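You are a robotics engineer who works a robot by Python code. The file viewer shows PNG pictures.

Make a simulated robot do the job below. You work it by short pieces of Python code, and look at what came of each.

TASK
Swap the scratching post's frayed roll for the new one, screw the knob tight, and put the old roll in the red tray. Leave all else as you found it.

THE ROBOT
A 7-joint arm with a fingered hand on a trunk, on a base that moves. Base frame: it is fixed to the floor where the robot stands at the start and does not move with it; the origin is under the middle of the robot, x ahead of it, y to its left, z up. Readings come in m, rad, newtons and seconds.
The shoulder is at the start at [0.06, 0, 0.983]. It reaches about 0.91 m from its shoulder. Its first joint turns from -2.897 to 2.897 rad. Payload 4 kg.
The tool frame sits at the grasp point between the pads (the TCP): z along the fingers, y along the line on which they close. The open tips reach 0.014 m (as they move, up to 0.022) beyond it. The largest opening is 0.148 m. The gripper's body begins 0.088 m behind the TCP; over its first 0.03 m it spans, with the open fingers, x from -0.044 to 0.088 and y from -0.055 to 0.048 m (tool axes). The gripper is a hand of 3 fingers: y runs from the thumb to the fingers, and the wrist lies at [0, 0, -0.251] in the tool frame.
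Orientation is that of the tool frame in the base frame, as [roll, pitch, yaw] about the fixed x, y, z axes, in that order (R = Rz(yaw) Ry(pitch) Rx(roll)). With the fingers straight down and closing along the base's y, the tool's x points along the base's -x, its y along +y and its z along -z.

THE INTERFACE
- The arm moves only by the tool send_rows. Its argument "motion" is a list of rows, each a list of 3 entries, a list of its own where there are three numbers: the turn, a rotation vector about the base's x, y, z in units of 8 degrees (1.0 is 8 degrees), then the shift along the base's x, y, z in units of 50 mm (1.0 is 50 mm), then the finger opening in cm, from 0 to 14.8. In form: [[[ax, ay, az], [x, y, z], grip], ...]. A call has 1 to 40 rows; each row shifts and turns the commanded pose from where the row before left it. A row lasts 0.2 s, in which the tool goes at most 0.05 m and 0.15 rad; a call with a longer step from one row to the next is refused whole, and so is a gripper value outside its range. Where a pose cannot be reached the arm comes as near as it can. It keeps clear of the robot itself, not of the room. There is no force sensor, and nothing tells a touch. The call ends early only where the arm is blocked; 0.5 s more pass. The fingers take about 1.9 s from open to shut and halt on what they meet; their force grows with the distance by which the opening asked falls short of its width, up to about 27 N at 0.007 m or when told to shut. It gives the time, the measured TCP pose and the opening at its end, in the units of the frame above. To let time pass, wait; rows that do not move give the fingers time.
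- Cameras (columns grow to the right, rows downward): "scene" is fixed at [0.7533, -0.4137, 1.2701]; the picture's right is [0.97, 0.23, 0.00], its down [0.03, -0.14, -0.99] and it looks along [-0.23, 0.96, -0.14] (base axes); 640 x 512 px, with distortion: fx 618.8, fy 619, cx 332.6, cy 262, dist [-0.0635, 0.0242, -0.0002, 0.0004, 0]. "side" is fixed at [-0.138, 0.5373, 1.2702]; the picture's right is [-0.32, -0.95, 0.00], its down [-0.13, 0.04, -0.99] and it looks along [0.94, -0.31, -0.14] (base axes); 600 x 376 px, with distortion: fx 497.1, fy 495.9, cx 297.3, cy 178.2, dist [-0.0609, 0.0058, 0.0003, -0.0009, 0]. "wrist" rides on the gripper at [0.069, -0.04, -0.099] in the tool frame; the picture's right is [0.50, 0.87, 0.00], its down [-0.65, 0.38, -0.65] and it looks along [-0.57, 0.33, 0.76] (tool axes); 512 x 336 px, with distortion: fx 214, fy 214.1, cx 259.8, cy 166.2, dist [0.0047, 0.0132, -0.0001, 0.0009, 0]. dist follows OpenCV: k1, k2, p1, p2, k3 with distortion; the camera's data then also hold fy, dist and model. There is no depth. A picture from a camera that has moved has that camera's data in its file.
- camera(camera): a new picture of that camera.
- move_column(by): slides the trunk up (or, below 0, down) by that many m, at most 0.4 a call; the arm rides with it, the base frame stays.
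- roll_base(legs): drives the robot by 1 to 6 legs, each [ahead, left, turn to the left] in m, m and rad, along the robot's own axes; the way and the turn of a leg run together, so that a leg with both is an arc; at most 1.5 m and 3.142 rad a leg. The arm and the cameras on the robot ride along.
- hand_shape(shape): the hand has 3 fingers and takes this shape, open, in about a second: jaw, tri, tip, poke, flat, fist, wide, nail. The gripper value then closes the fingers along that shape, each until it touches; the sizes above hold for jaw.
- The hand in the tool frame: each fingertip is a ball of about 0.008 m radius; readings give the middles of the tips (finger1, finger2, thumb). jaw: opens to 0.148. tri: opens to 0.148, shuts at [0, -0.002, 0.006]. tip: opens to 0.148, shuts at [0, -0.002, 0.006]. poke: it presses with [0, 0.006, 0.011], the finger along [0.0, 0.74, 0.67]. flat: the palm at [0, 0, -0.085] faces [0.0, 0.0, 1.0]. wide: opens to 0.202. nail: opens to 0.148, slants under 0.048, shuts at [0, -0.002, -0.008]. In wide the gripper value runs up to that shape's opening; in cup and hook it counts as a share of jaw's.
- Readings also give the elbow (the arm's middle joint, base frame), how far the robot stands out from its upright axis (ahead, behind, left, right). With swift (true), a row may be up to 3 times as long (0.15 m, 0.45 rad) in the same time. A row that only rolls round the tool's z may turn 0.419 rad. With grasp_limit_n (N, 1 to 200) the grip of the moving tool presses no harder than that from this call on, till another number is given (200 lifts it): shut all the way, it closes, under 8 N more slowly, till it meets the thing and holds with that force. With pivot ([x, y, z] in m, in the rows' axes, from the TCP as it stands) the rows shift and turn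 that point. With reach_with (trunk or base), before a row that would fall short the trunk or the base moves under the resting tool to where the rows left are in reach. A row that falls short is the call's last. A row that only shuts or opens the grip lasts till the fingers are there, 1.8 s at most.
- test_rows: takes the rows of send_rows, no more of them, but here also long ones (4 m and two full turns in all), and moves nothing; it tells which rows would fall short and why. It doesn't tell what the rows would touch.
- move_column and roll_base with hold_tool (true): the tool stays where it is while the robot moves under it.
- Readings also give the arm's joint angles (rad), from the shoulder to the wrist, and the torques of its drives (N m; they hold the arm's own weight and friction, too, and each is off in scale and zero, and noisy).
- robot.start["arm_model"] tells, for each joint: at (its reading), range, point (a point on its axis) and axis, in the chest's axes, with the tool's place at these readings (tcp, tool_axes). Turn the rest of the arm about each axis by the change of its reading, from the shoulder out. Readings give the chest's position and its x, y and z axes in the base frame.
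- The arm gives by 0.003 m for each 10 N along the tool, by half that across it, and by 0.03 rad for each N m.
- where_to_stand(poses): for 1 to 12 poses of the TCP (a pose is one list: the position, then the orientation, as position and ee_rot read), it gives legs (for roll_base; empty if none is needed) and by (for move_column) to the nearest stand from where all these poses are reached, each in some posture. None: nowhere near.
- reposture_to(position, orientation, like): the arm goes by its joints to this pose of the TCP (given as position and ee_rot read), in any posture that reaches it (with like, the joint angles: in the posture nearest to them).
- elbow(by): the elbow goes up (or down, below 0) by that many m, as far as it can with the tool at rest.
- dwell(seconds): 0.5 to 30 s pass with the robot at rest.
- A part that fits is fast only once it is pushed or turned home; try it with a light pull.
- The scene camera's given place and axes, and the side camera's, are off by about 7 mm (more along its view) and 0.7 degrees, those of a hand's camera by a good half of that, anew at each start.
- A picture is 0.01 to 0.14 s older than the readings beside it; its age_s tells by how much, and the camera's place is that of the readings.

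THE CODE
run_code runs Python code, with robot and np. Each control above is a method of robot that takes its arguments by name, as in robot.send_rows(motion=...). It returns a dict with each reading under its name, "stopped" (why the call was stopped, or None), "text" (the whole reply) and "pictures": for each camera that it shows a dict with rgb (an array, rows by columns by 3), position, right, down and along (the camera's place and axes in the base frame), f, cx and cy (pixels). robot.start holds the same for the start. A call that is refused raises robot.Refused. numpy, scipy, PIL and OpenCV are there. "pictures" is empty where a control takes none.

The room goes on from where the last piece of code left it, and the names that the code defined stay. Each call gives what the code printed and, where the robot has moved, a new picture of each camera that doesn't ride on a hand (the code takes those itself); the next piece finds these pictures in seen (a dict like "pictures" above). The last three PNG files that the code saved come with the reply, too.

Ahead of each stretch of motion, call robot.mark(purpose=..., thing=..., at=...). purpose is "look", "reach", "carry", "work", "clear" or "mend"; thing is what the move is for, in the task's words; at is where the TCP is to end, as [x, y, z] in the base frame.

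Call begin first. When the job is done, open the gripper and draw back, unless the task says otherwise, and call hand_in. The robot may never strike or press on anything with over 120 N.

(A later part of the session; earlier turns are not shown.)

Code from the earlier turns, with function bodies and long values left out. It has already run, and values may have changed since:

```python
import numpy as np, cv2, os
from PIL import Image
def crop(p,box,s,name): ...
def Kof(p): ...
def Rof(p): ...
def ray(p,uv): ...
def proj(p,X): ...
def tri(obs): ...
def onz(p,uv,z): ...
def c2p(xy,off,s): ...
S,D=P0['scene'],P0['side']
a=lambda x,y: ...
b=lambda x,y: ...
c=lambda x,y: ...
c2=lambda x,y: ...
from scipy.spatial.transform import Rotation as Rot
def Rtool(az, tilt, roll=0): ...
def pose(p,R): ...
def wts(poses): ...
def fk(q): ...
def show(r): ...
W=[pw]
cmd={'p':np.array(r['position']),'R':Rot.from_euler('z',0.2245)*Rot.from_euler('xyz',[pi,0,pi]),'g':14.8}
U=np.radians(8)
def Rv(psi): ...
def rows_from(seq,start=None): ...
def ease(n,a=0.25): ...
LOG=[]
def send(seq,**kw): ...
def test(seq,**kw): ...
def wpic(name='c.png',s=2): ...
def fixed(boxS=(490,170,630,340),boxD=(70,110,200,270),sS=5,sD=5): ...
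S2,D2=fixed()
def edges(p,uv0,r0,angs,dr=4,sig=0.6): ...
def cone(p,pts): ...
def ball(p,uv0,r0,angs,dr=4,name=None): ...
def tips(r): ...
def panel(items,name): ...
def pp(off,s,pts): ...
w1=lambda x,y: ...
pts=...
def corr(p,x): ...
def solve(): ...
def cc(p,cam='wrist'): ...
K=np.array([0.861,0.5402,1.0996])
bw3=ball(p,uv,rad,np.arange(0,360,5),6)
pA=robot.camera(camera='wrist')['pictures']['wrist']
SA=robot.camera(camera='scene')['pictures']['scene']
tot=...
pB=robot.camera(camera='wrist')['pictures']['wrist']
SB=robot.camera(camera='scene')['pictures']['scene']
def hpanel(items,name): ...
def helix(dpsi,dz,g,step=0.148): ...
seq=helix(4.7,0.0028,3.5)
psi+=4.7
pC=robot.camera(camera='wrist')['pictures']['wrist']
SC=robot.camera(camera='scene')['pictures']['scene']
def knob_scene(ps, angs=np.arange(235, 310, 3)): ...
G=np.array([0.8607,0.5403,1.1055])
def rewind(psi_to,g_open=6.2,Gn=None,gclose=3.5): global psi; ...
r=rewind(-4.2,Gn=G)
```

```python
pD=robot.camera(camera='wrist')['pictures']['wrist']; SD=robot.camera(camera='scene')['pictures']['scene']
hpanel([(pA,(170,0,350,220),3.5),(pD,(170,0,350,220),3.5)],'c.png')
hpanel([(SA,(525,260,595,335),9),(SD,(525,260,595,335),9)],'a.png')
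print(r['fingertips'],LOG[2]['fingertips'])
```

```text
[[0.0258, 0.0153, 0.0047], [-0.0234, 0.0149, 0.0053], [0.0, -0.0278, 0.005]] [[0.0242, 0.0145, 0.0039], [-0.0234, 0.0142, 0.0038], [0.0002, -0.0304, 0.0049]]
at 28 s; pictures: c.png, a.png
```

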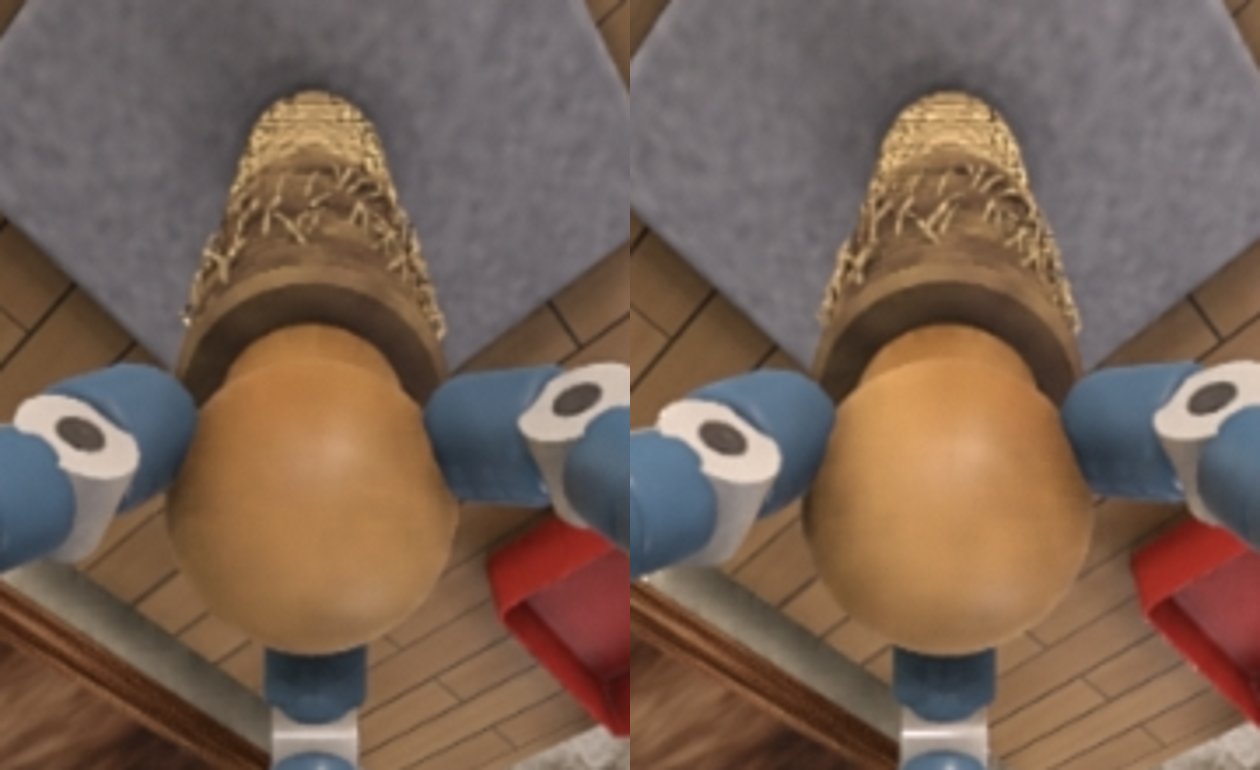

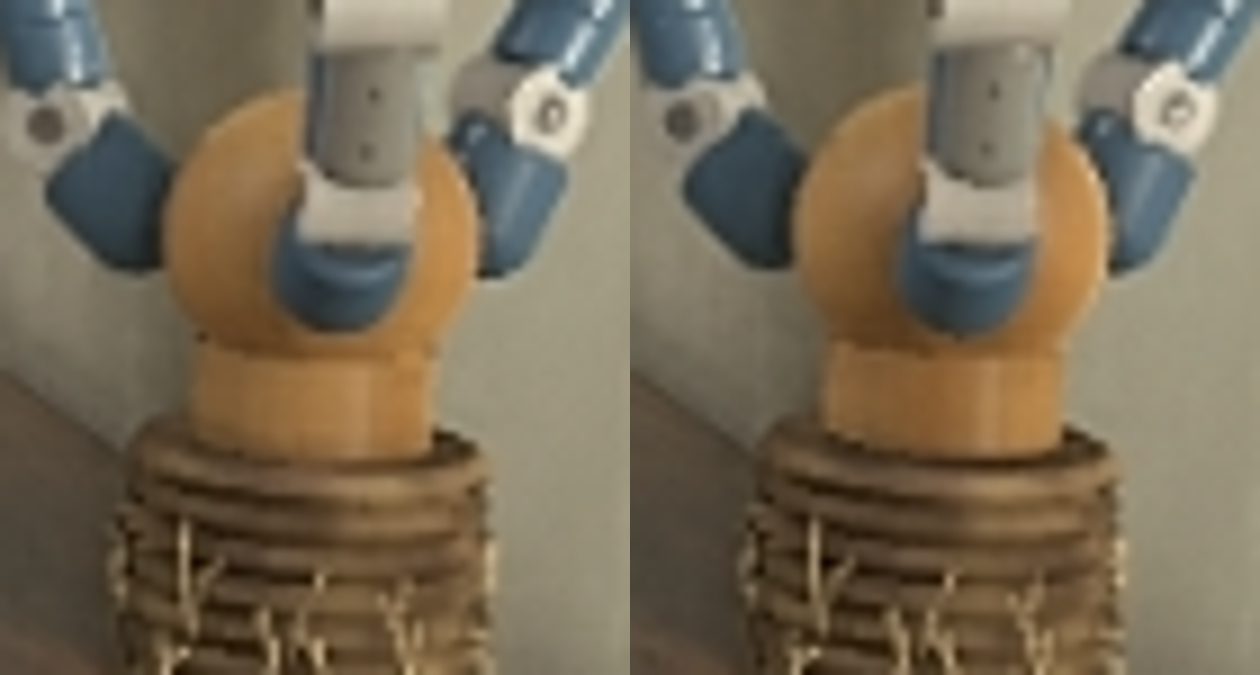

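```python
def stroke(dpsi,dz,g=3.5,pull=0.0,step=0.148):
    n=int(np.ceil(abs(dpsi)/step)); p0=cmd['p'].copy()
    return [(p0+[0,0,dz*(i+1)/n+pull*np.clip((i+1-(n-5))/5,0,1)],Rv(psi+dpsi*(i+1)/n),g) for i in range(n)]
r=send(stroke(5.8,0.0012,pull=0.0025)); psi+=5.8
pE=robot.camera(camera='wrist')['pictures']['wrist']; SE=robot.camera(camera='scene')['pictures']['scene']
hpanel([(pC,(170,0,350,220),3.5),(pE,(170,0,350,220),3.5)],'c.png')
hpanel([(SC,(525,260,595,335),9),(SE,(525,260,595,335),9)],'a.png')
print(knob_scene(SE))
```

```text
t 35.9 stopped None pos [0.8607, 0.5437, 1.1058] err mm [ 0.   3.4 -3.4] rot err [ 0.006 -0.001  0.006] w 0.0445
  q [0.075, 0.836, 0.41, 0.878, -0.297, 1.473, -2.716] tau [1.56, -26.8, 2.33, -9.94, -0.22, -0.03, 0.23] trunk [-0.587, 0.003]
267.91
at 36 s; pictures: scene, side, c.png, a.png
```

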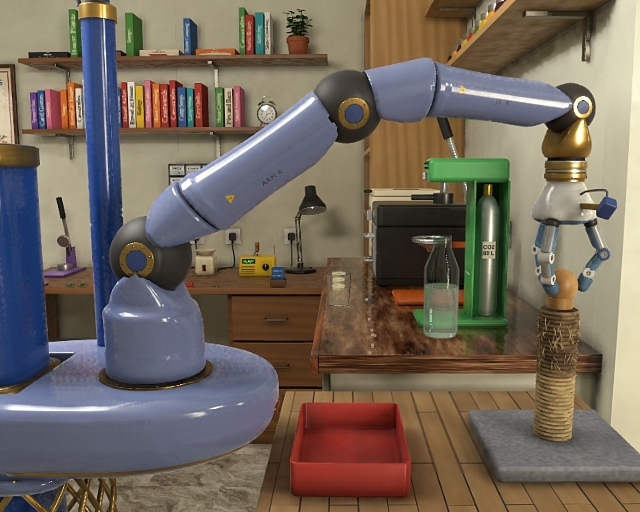

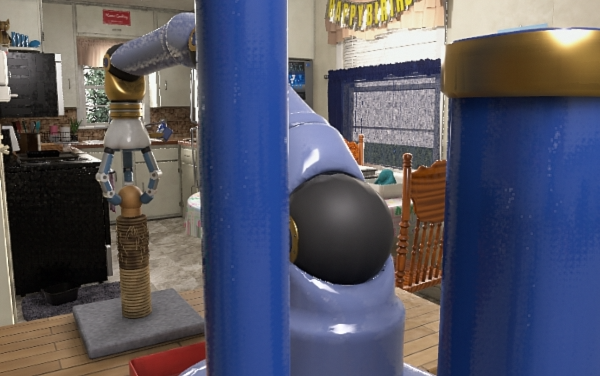

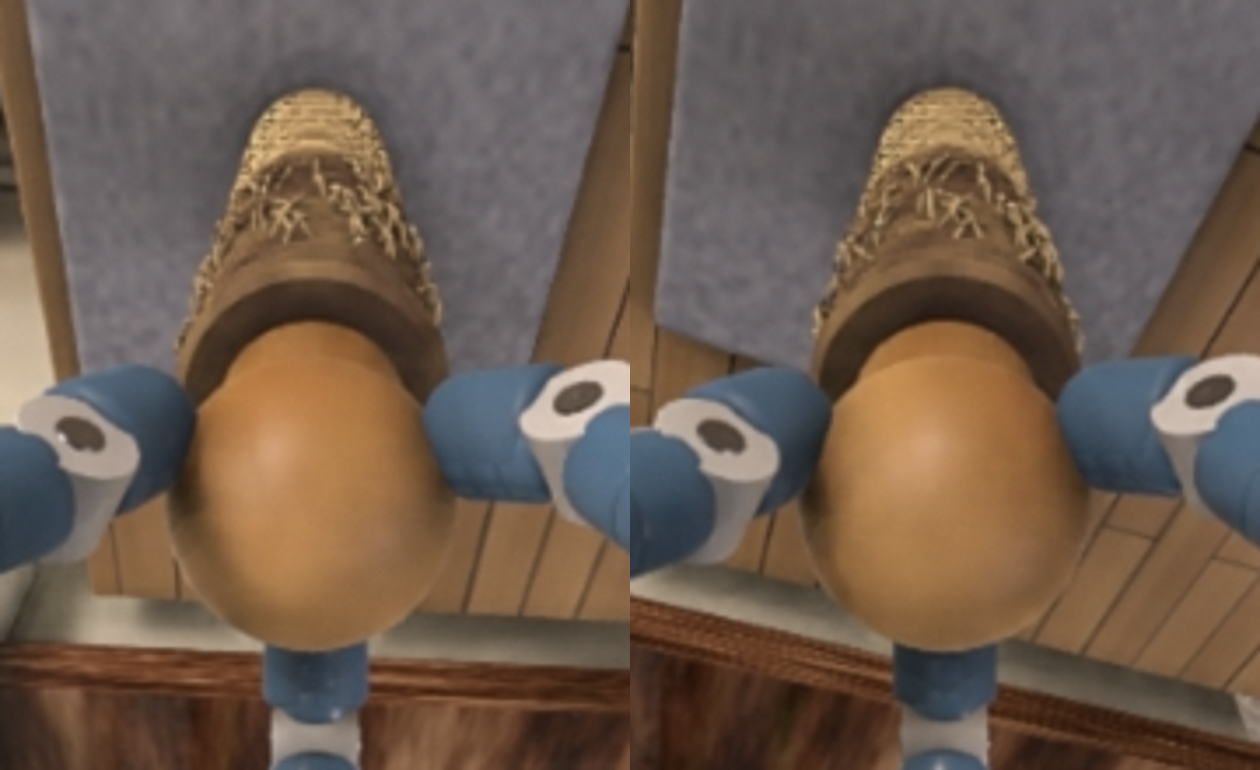

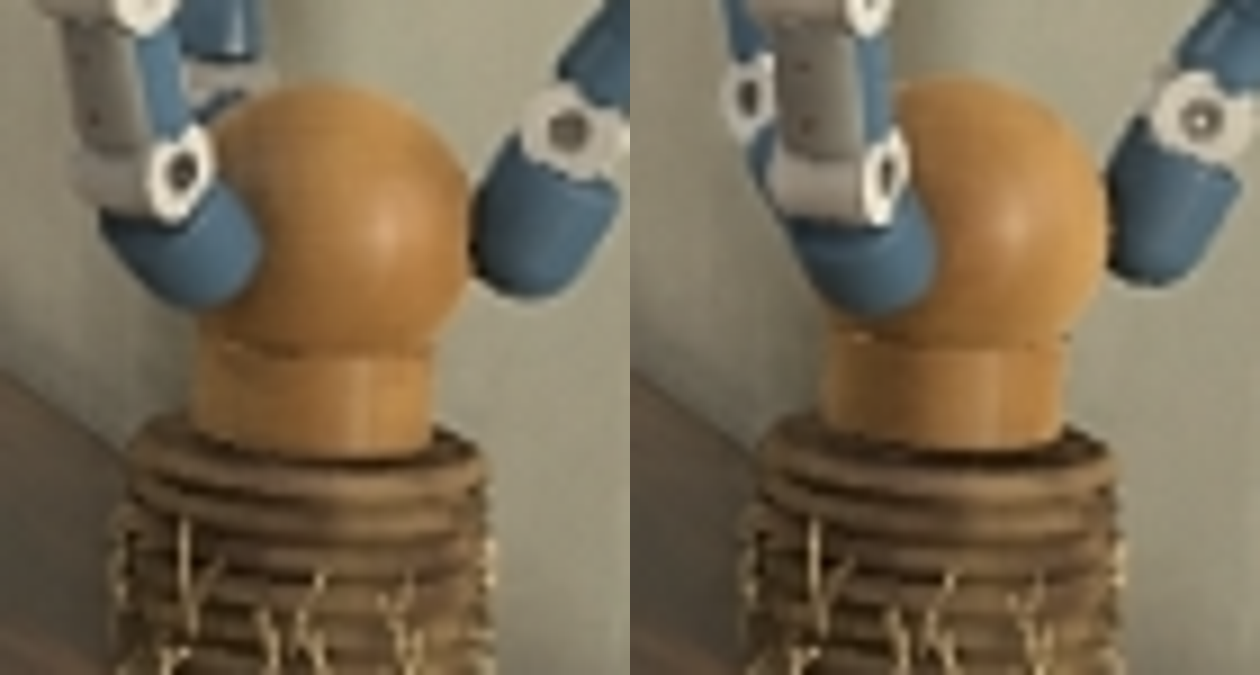

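```python
G=np.array([0.8607,0.5408,1.1062])
r=rewind(-4.25,Gn=G); print(r['fingertips'])
r=send(stroke(5.9,0.0012,pull=0.0025)); psi+=5.9
pF=robot.camera(camera='wrist')['pictures']['wrist']; SF=robot.camera(camera='scene')['pictures']['scene']
hpanel([(SE,(525,260,595,335),9),(SF,(525,260,595,335),9)],'a.png')
print(knob_scene(SF))
```

```text
t 40.8 stopped None pos [0.8611, 0.5406, 1.1038] err mm [ 0.4 -0.2 -2.4] rot err [ 0.     0.002 -0.002] w 0.0458
  q [-0.354, 0.873, -0.604, 0.874, 0.45, 1.501, 2.808] tau [0.46, -22.4, -2.71, -7.03, 0.09, 0.54, 0.22] trunk [-0.587, 0.003]
[[0.0237, 0.0151, 0.0053], [-0.0226, 0.0144, 0.0045], [-0.0003, -0.028, 0.0056]]
t 49.2 stopped None pos [0.861, 0.5403, 1.1056] err mm [ 0.3 -0.5 -4.3] rot err [-0.     0.004 -0.001] w 0.0463
  q [0.089, 0.845, 0.447, 0.866, -0.33, 1.489, -2.749] tau [0.54, -25.71, 3.0, -9.87, 0.11, -0.51, 0.23] trunk [-0.587, 0.003]
267.02
at 49 s; pictures: scene, side, a.png
```

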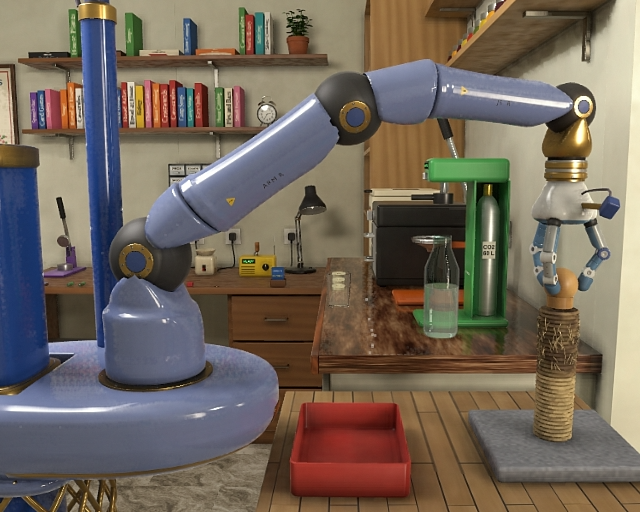

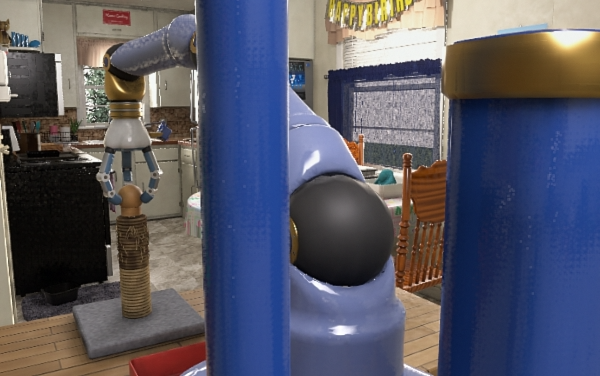

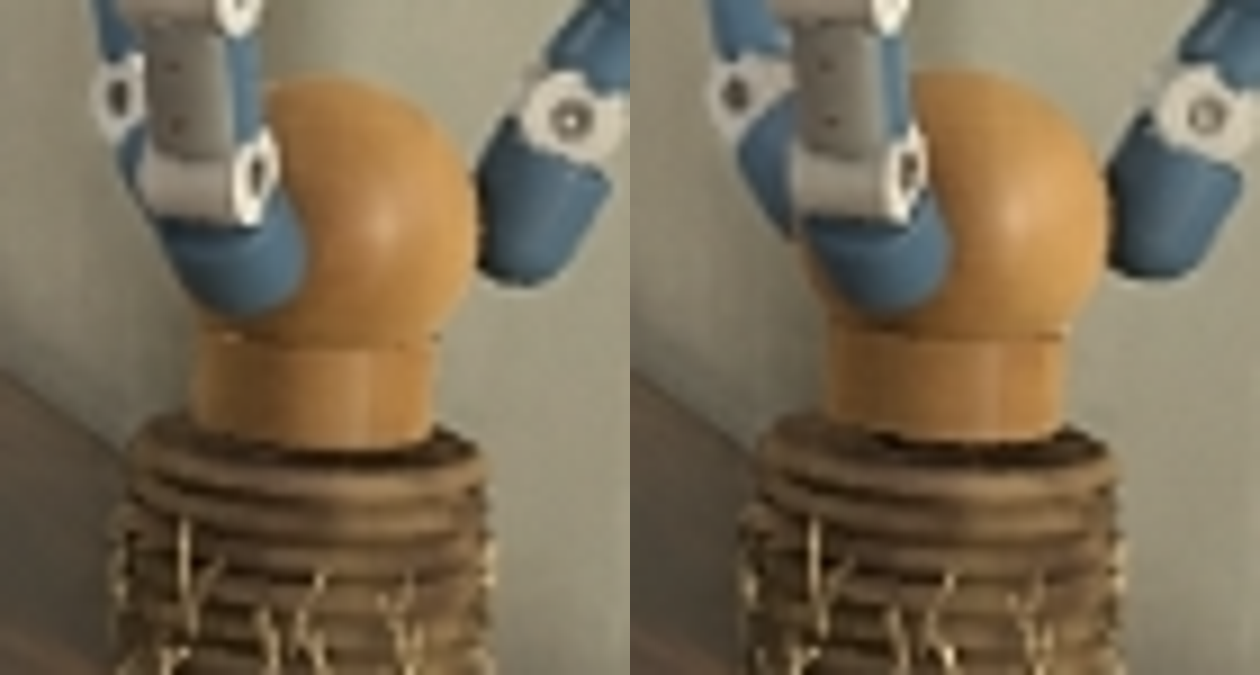

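```python
G=np.array([0.8607,0.5406,1.1080])
r=rewind(-4.25,Gn=G); print(r['fingertips'])
r=send(stroke(5.9,0.0013,pull=0.002)); psi+=5.9
pG=robot.camera(camera='wrist')['pictures']['wrist']; SG=robot.camera(camera='scene')['pictures']['scene']
hpanel([(SF,(525,260,595,335),9),(SG,(525,260,595,335),9)],'a.png')
print(knob_scene(SG))
```

```text
t 54.1 stopped None pos [0.8609, 0.5408, 1.1056] err mm [ 0.2  0.2 -2.4] rot err [-0.002  0.004 -0.003] w 0.0453
  q [-0.358, 0.876, -0.616, 0.864, 0.459, 1.513, 2.808] tau [0.8, -22.37, -3.19, -7.7, 0.13, 0.21, 0.24] trunk [-0.587, 0.003]
[[0.0256, 0.0146, 0.0055], [-0.0244, 0.0134, 0.0047], [0.0002, -0.0287, 0.0049]]
t 62.6 stopped None pos [0.8607, 0.5413, 1.1072] err mm [ 0.   0.7 -4.1] rot err [0.002 0.006 0.003] w 0.046
  q [0.075, 0.848, 0.422, 0.852, -0.311, 1.496, -2.759] tau [0.94, -23.72, 1.89, -7.68, 0.11, 0.3, 0.25] trunk [-0.587, 0.003]
266.34
at 63 s; pictures: scene, side, a.png
```

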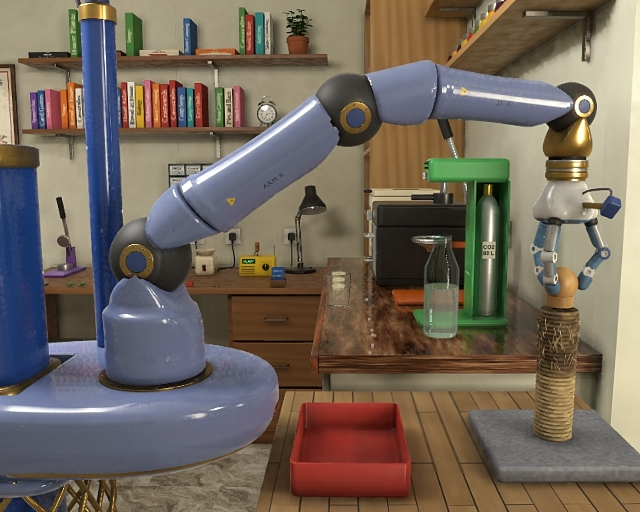

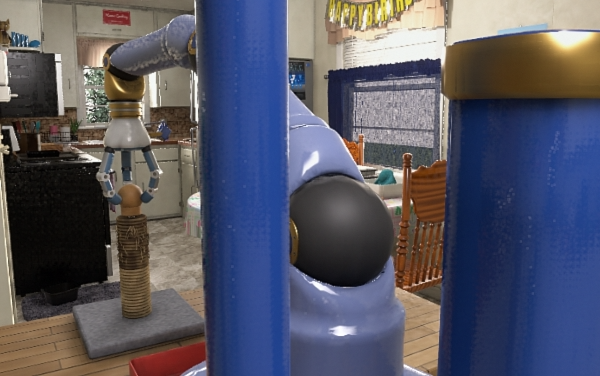

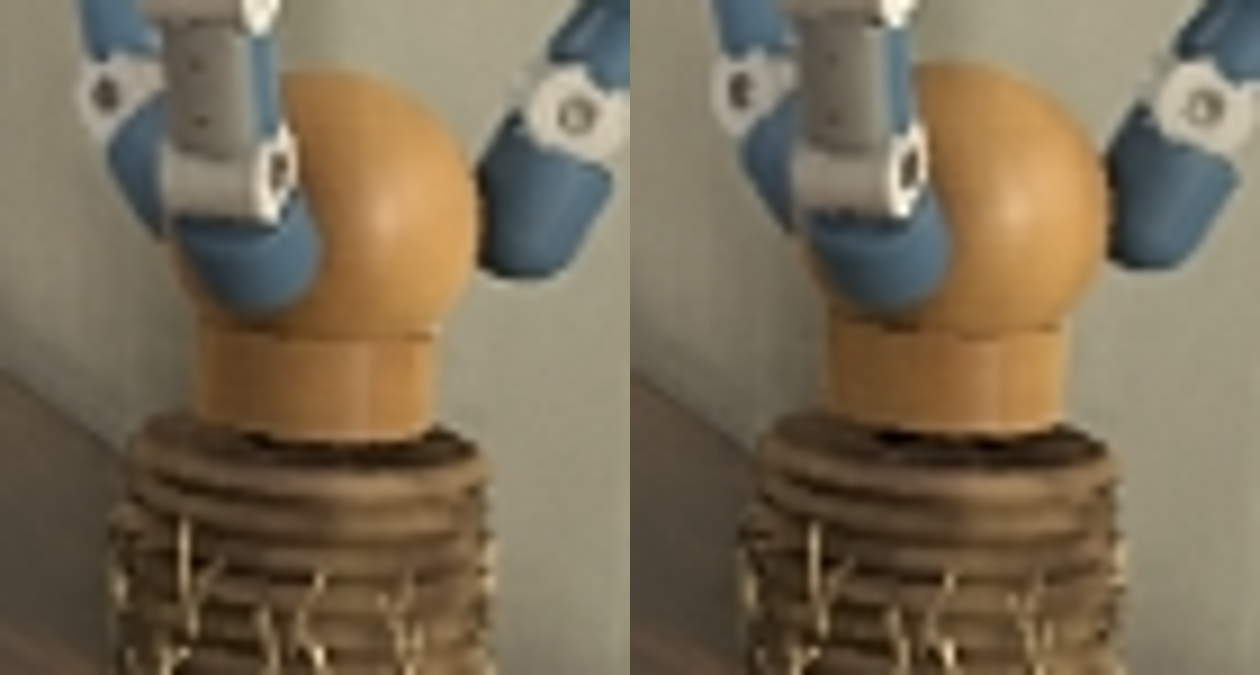

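```python
r=send([(cmd['p']+[0,0,0.003],Rv(psi),3.5)])
SH=robot.camera(camera='scene')['pictures']['scene']
hpanel([(SG,(525,260,595,335),9),(SH,(525,260,595,335),9)],'a.png')
print(knob_scene(SH))
```

```text
t 63.0 stopped None pos [0.8608, 0.5414, 1.1076] err mm [ 0.1  0.8 -6.7] rot err [0.002 0.006 0.001] w 0.0458
  q [0.075, 0.846, 0.422, 0.848, -0.309, 1.499, -2.758] tau [0.49, -27.82, 2.6, -10.19, 0.05, 0.22, 0.24] trunk [-0.587, 0.003]
266.33
at 63 s; pictures: scene, side, a.png
```

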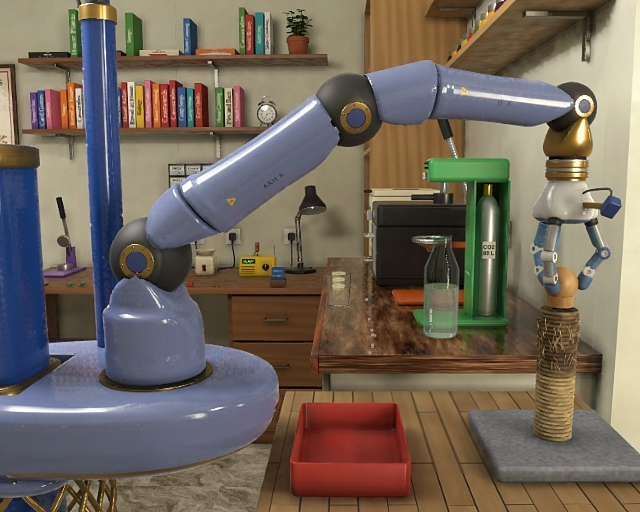

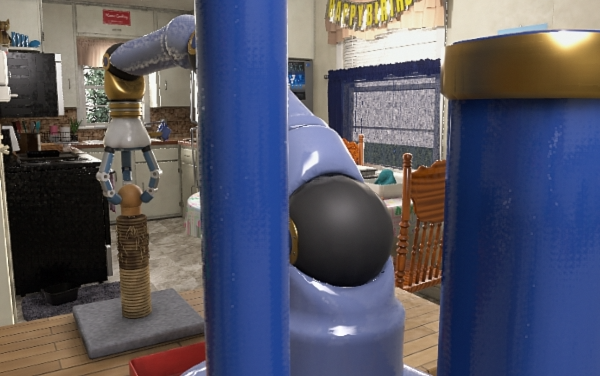

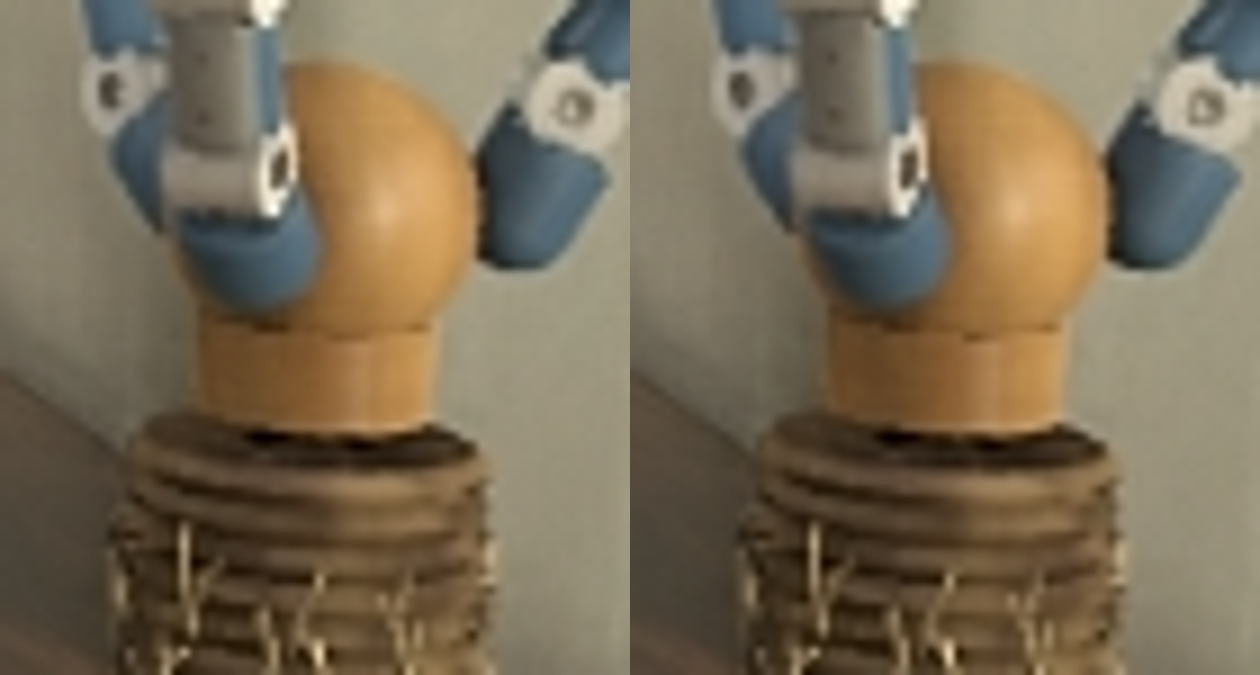

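```python
G=np.array([0.8607,0.5404,1.1100])
r=rewind(-4.25,Gn=G); print(r['fingertips'])
r=send(stroke(5.9,0.0012,pull=0.0035)); psi+=5.9
SI=robot.camera(camera='scene')['pictures']['scene']
hpanel([(SH,(525,260,595,335),9),(SI,(525,260,595,335),9)],'a.png')
print(knob_scene(SI))
```

```text
t 68.1 stopped None pos [0.8603, 0.541, 1.1074] err mm [-0.4  0.6 -2.6] rot err [ 0.003 -0.001  0.001] w 0.0452
  q [-0.365, 0.876, -0.641, 0.869, 0.482, 1.513, 2.793] tau [0.97, -23.26, -3.34, -7.08, -0.05, 0.39, 0.28] trunk [-0.587, 0.003]
[[0.0255, 0.015, 0.0055], [-0.0239, 0.0137, 0.0044], [-0.0005, -0.0285, 0.0044]]
t 76.6 stopped None pos [0.8606, 0.5417, 1.1111] err mm [-0.1  1.3 -3.6] rot err [ 0.004  0.002 -0.001] w 0.0456
  q [0.086, 0.843, 0.442, 0.855, -0.319, 1.497, -2.752] tau [0.46, -20.16, 1.41, -6.82, -0.07, 0.19, 0.25] trunk [-0.587, 0.003]
261.9
at 77 s; pictures: scene, side, a.png
```

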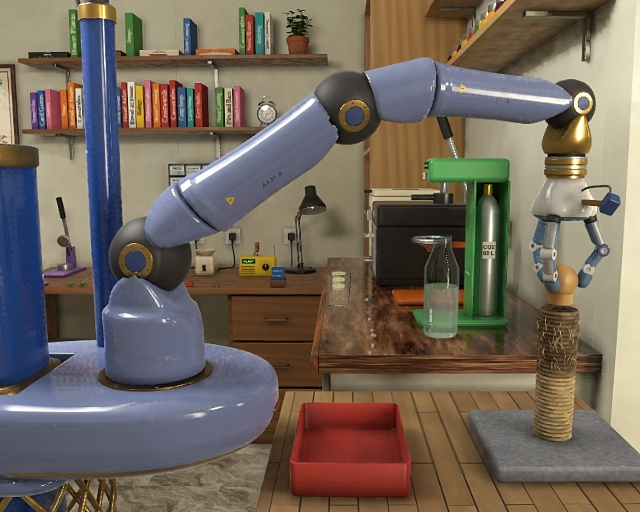

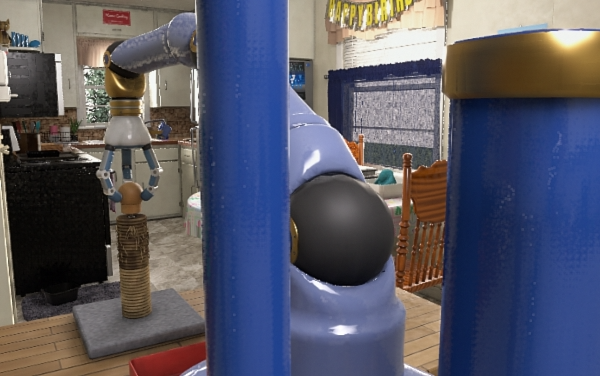

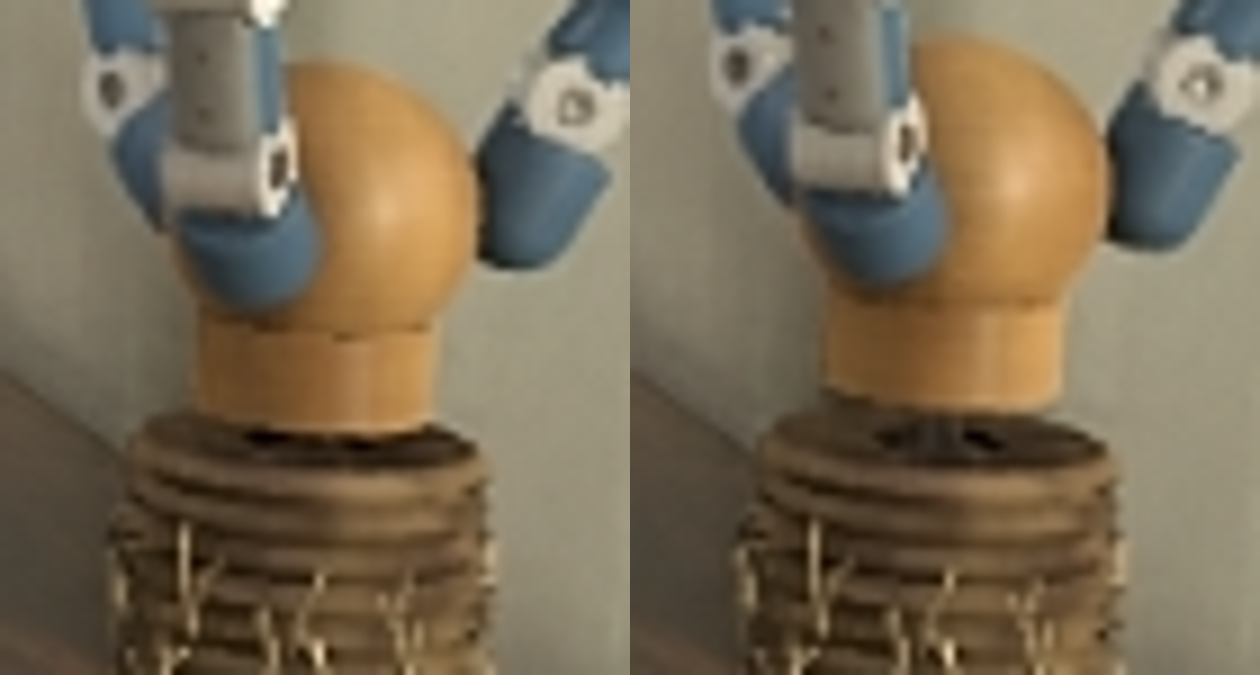

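```python
cmd['p']=np.array([0.8606,0.5412,1.1113])
Kfree=dict(r)
robot.mark(purpose='carry',thing='knob',at=[0.8606,0.5412,1.141])
p0=cmd['p'].copy()
r=send([(p0+[0,0,0.03*s],Rv(psi),3.5) for s in (0.15,0.42,0.75,1)])
pJ=wpic(); SJ,DJ=fixed((515,225,605,335),(95,155,170,240),9,9)
```

```text
t 78.1 stopped None pos [0.8602, 0.5411, 1.1406] err mm [-0.4 -0.1 -0.7] rot err [ 0.004  0.003 -0.005] w 0.0465
  q [0.061, 0.852, 0.44, 0.74, -0.323, 1.599, -2.763] tau [0.86, -20.74, 1.5, -6.91, -0.04, 0.18, 0.2] trunk [-0.587, 0.003]
at 78 s; pictures: scene, side, c.png, a.png, b.png
```

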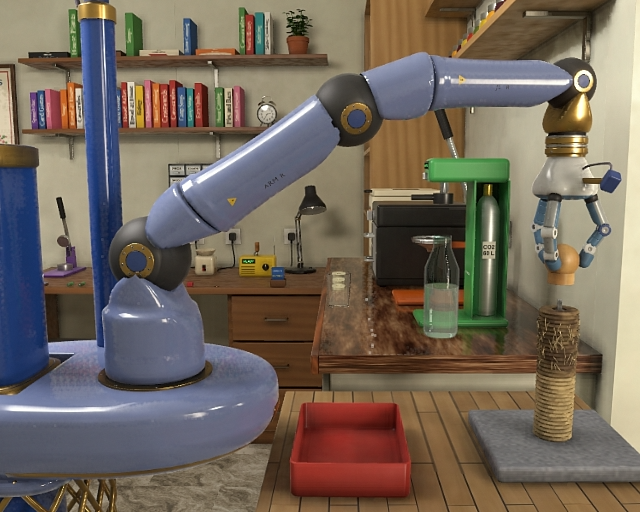

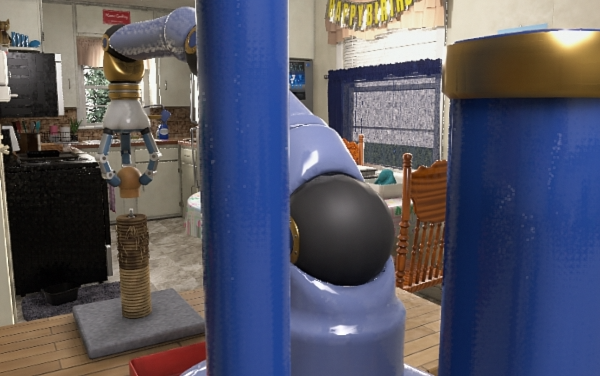

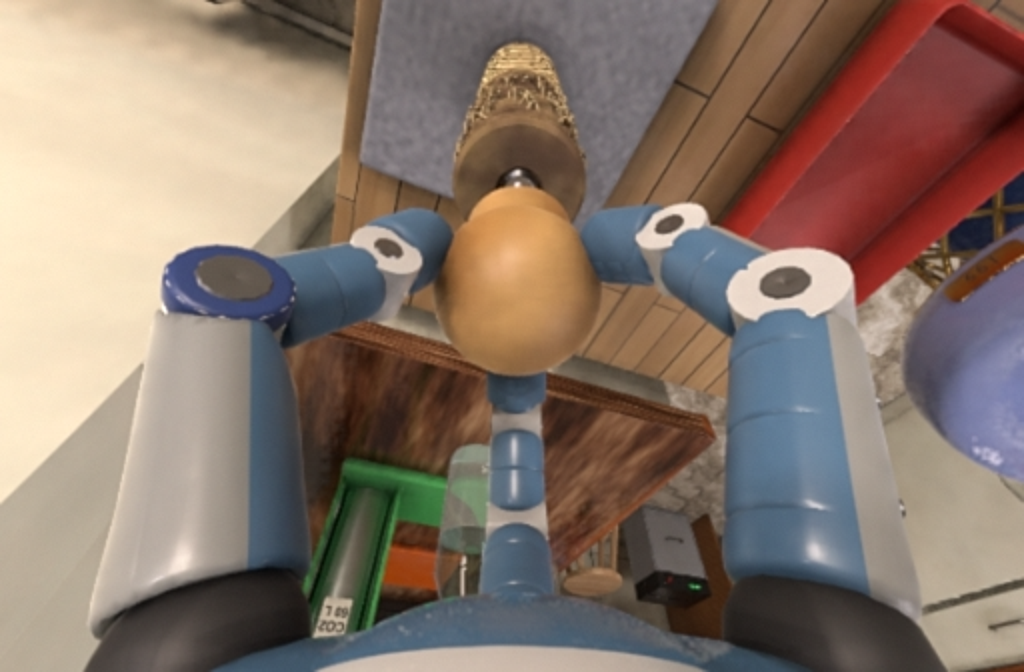

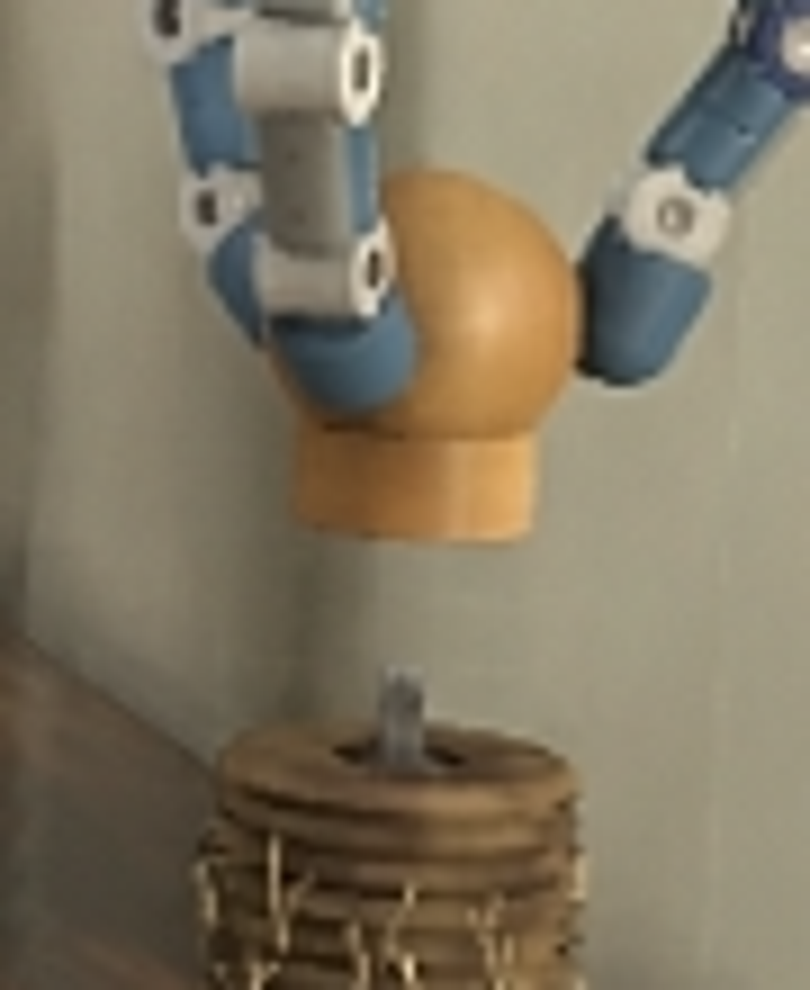

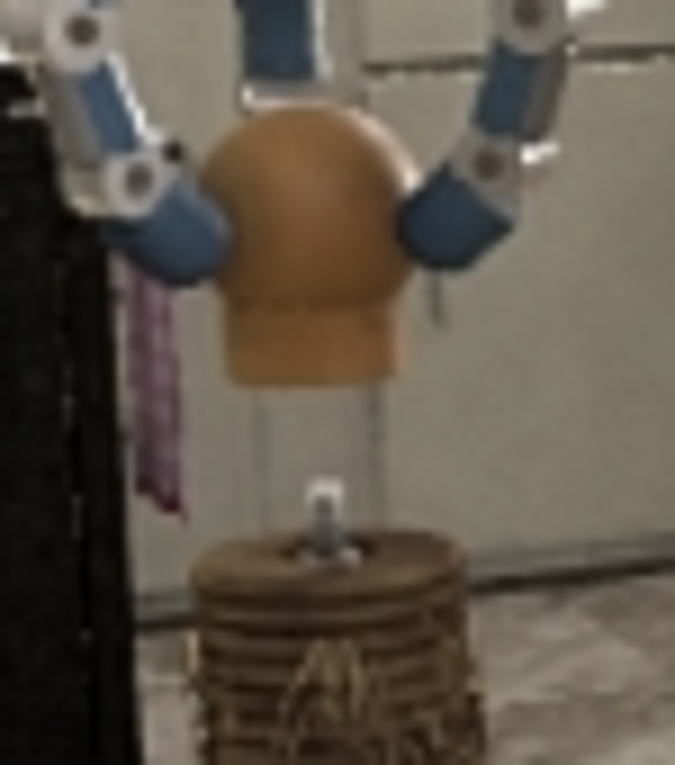

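```python
from scipy.interpolate import CubicSpline, PchipInterpolator
from scipy.spatial.transform import Slerp
def path(wps,n,R1=None,g1=None,psi1=None,a=0.3,gspan=(0,1),rspan=(0,1)):
    # smooth path through waypoints from the commanded pose
    P=np.array([cmd['p']]+[np.array(w,float) for w in wps]); L=np.r_[0,np.cumsum(np.linalg.norm(np.diff(P,axis=0),axis=1))]
    f=PchipInterpolator(L/L[-1],P,axis=0); ss=ease(n,a); out=[]
    g0=cmd['g']; g1=g0 if g1 is None else g1
    for i,s in enumerate(ss):
        t=(i+1)/n; tr=float(np.clip((t-rspan[0])/(rspan[1]-rspan[0]),0,1)); tg=float(np.clip((t-gspan[0])/(gspan[1]-gspan[0]),0,1))
        if psi1 is not None: R=Rv(psi+(psi1-psi)*tr)
        elif R1 is not None: R=Slerp([0,1],Rot.concatenate([cmd['R'],R1]))(tr)
        else: R=cmd['R']
        out.append((f(s),R,g0+(g1-g0)*tg))
    rows=rows_from(out); print('max step',max(np.linalg.norm(x[1]) for x in rows)*0.05,max(np.linalg.norm(x[0]) for x in rows)*U)
    return out
KS=np.array([0.803,0.152])
robot.mark(purpose='carry',thing='knob',at=[KS[0],KS[1],0.885])
seq=path([(0.835,0.42,1.135),(0.808,0.22,1.06),(KS[0],KS[1],0.97)],15,psi1=0.0)
print(robot.test_rows(motion=rows_from(seq))['text'])
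r=send(seq); psi=0.0
pK=wpic(); DK=robot.camera(camera='side')['pictures']['side']; SK=robot.camera(camera='scene')['pictures']['scene']
crop(SK,(525,280,595,340),12,'a.png')
```

```text
max step 0.04514872624932897 0.11000000000000039
every row is in reach
fingertips at the last pose, as now bent (base frame): [[0.778, 0.166, 0.964], [0.827, 0.165, 0.965], [0.803, 0.124, 0.964]]
t 82.2 stopped None pos [0.8042, 0.153, 0.9662] err mm [ 1.2  1.  -3.8] rot err [ 0.003 -0.006 -0.002] w 0.0458
  q [0.613, 0.75, 0.023, 1.428, -0.012, 0.96, -1.934] tau [1.1, -19.36, -0.24, -6.66, -0.01, 0.09, 0.2] trunk [-0.587, 0.003]
at 82 s; pictures: scene, side, c.png, a.png
```

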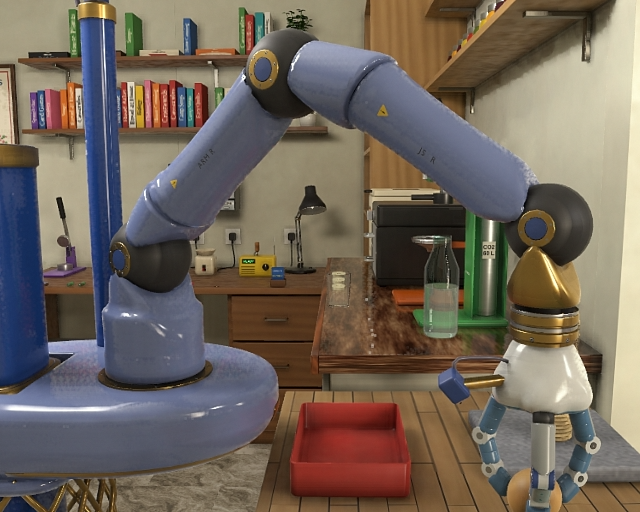

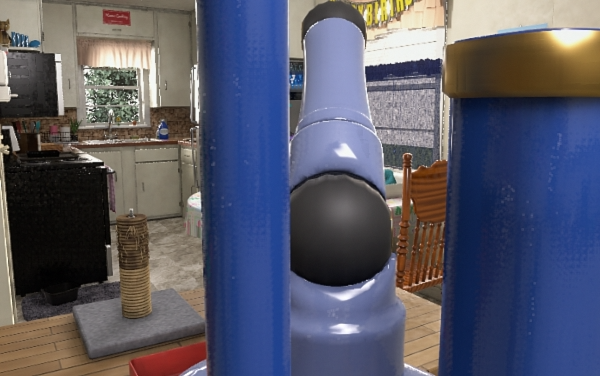

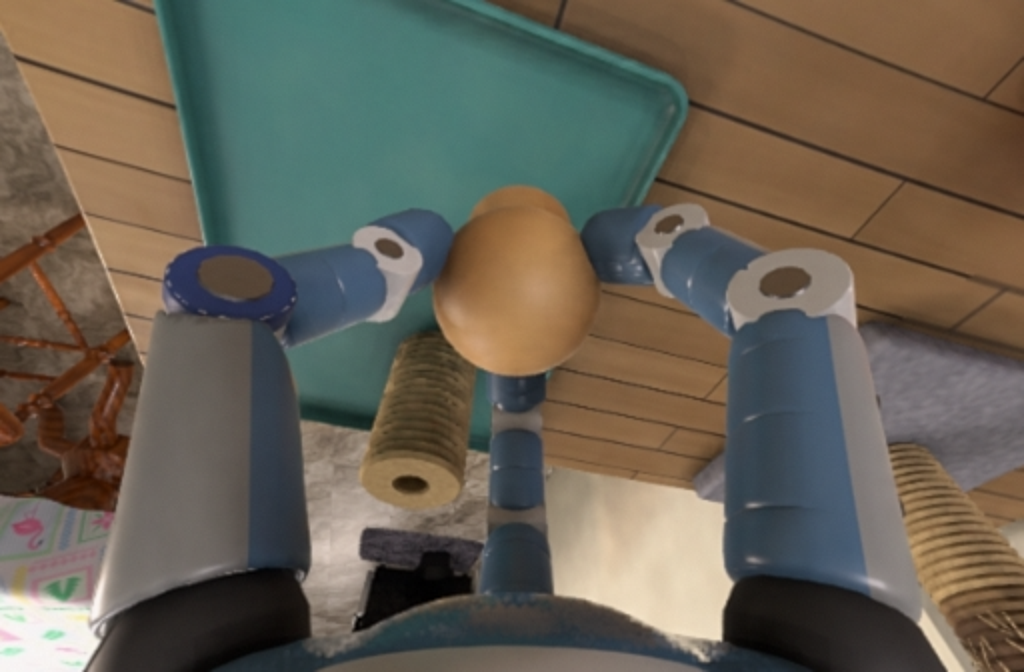

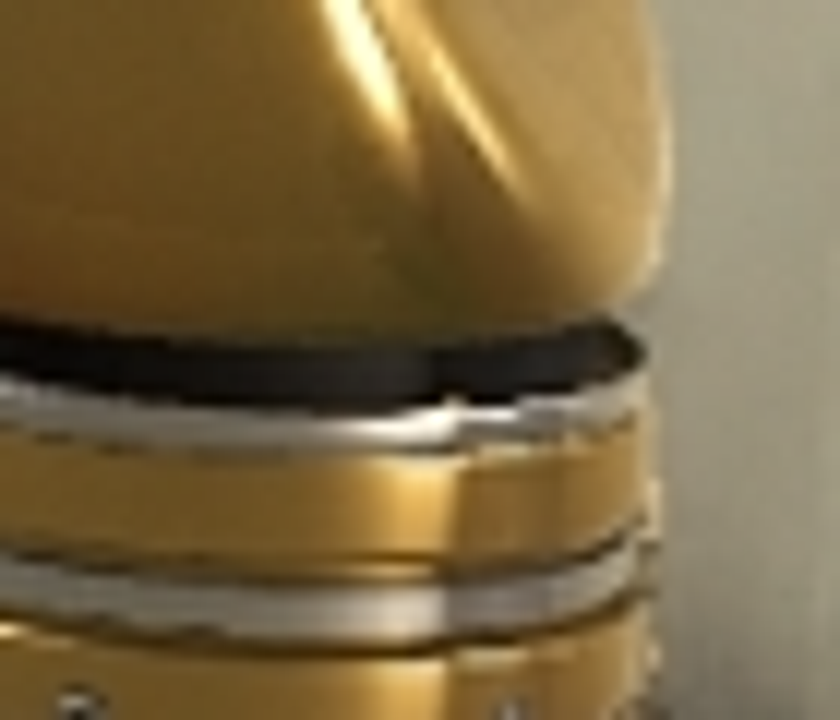

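```python
crop(pK,(165,155,255,265),9,'c.png')
crop(D,(275,235,315,295),14,'b.png')
print(LOG[-2]['chest position'],LOG[-1]['chest position'],LOG[-1]['chest axes'])
```

```text
[0.2386, 0.3372, 1.152] [0.2394, 0.3364, 1.1522] [[0.975, 0.2222, -0.0002], [-0.2222, 0.975, 0.0001], [0.0002, -0.0001, 1.0]]
at 82 s; pictures: c.png, b.png
```

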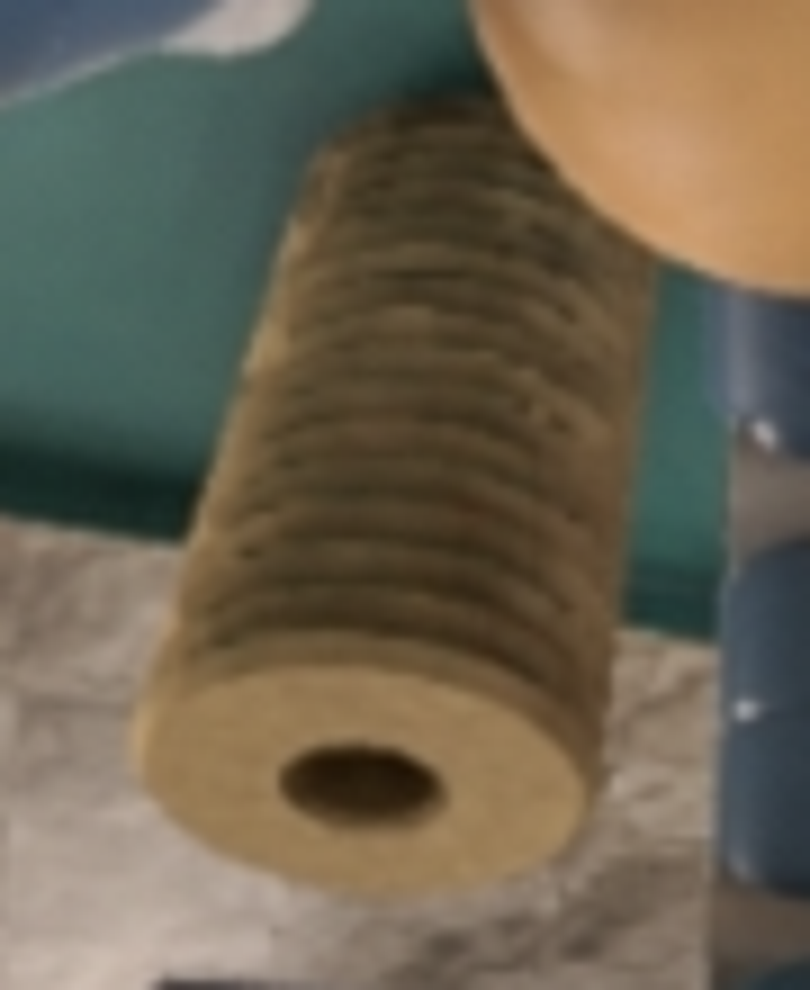

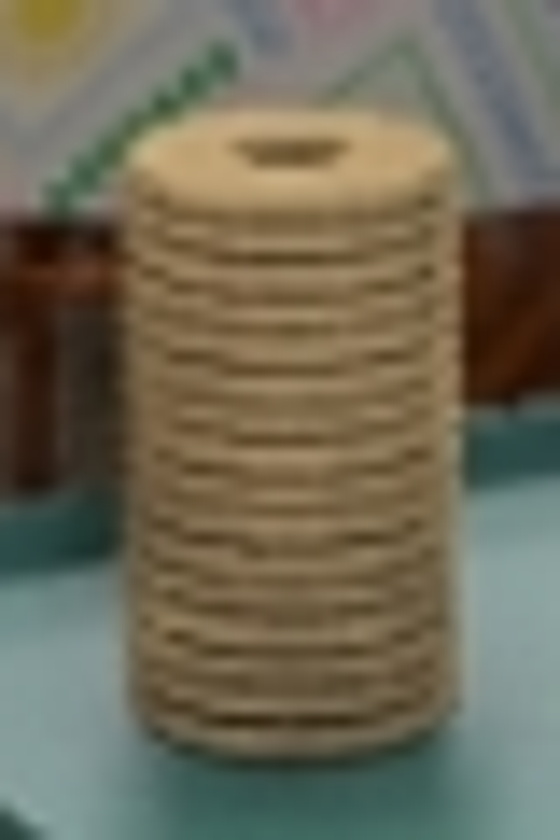

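```python
wk=lambda x,y:c2p((x,y),(165,155),9)
dd=lambda x,y:c2p((x,y),(275,235),14)
pts['ntop']=[('side',D,dd(291,153),.4),('wrist',W[0],c2(206,526),.5),('wrist',W[1],c(22,64),.7),('wrist',pK,wk(363,786),.5)]
pts['knob'].append(('wrist',W[3],bw3[0],.7))
pts['stud']=[('scene',SJ,c2p((404,672),(515,225),9),.4),('side',DJ,c2p((324,485),(95,155),9),.5)]
pts['gFL']=[('side',D,b(932,556),1.),('wrist',W[0],c2(385,262),1.),('wrist',pK,c(683,88),1.),('wrist',W[2],c(750,290),1.)]
XC,PT=solve()
N=PT['ntop']
# floor: nearest bottom point of the roll
for p,cam,uv in [(D,'side',dd(295,765)),(pK,'wrist',wk(465,95))]:
    o,d=ray(cc(p,cam),uv); hdist=np.linalg.norm((N-o)[:2])-0.0285; print(cam,(o+d*hdist/np.linalg.norm(d[:2])).round(4))
for uv in [(278,778),(448,796),(362,742),(363,830),(140,735),(590,810)]:
    X=onz(cc(pK),wk(*uv),N[2]); print(uv,X,np.linalg.norm(X-N).round(4))
# knob foot relative to TCP from scene picture SJ
o,d=ray(cc(SJ,'scene'),c2p((415,545),(515,225),9)); hdist=np.linalg.norm((K-o)[:2])-0.019; print('foot',(o+d*hdist/np.linalg.norm(d[:2])).round(4))
o,d=ray(cc(SJ,'scene'),c2p((398,755),(515,225),9)); hdist=np.linalg.norm((K-o)[:2]); print('old roll top',(o+d*hdist/np.linalg.norm(d[:2])).round(4))
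```

```text
rms 0.5448557346256262 max 1.8387026399573756
[[-0.0019  0.0066 -0.0001 -0.0018  0.0156  0.0017]
 [-0.0004  0.0001  0.0054  0.0008 -0.0062 -0.0051]
 [ 0.0007  0.0045  0.0005 -0.0009  0.0001  0.0024]] [ 0.0022 -0.0002]
knob [0.8604 0.5399 1.0994] [0.5 0.5 2.2]
bFL [0.7322 0.6219 0.8615] [1.3 1.4 2.7]
bFR [0.7791 0.4116 0.8625] [1.3 1.3 2.9]
bBR [0.9908 0.4586 0.8616] [6.4 2.  4.7]
bBL [0.9424 0.6687 0.8634] [1.8 1.9 2.8]
ntop [0.9582 0.1719 0.9447] [1.9 0.7 2.6]
rBL [0.6161 0.5531 0.889 ] [1.5 1.2 2.5]
rBR [0.6628 0.3473 0.8884] [1.5 1.4 2.5]
stud [0.8614 0.5406 1.0791] [0.8 1.1 2.3]
gFL [0.7386 0.199  0.8557] [0.9 1.2 2.9]
side [0.9311 0.1808 0.8466]
wrist [0.932  0.1587 0.8476]
(278, 778) [0.9613 0.1621 0.9447] 0.0103
(448, 796) [0.9549 0.1818 0.9447] 0.0104
(362, 742) [0.9484 0.1681 0.9447] 0.0105
(363, 830) [0.9681 0.1756 0.9447] 0.0106
(140, 735) [0.9601 0.1446 0.9447] 0.0274
(590, 810) [0.9492 0.1985 0.9447] 0.0281
foot [0.8597 0.5212 1.1038]
old roll top [0.861  0.5402 1.065 ]
at 82 s; pictures: none, as the robot has not moved
```

```python
cmd['p']=np.array([0.8040,0.1528,0.9665])
p0=cmd['p'].copy()
zs=[0.955,0.935,0.913,0.897,0.889,0.885,0.8825,0.8815]
r=send([(np.array([p0[0],p0[1],z]),Rv(psi),3.5) for z in zs])
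pL=wpic()
```

```text
t 84.4 stopped None pos [0.8027, 0.1526, 0.8839] err mm [-1.3 -0.2  2.4] rot err [ 0.001 -0.006 -0.002] w 0.0461
  q [0.616, 0.894, 0.026, 1.45, -0.023, 0.792, -1.929] tau [1.05, -19.94, -0.44, -5.16, -0.06, 0.09, 0.28] trunk [-0.587, 0.003]
at 84 s; pictures: scene, side, c.png
```

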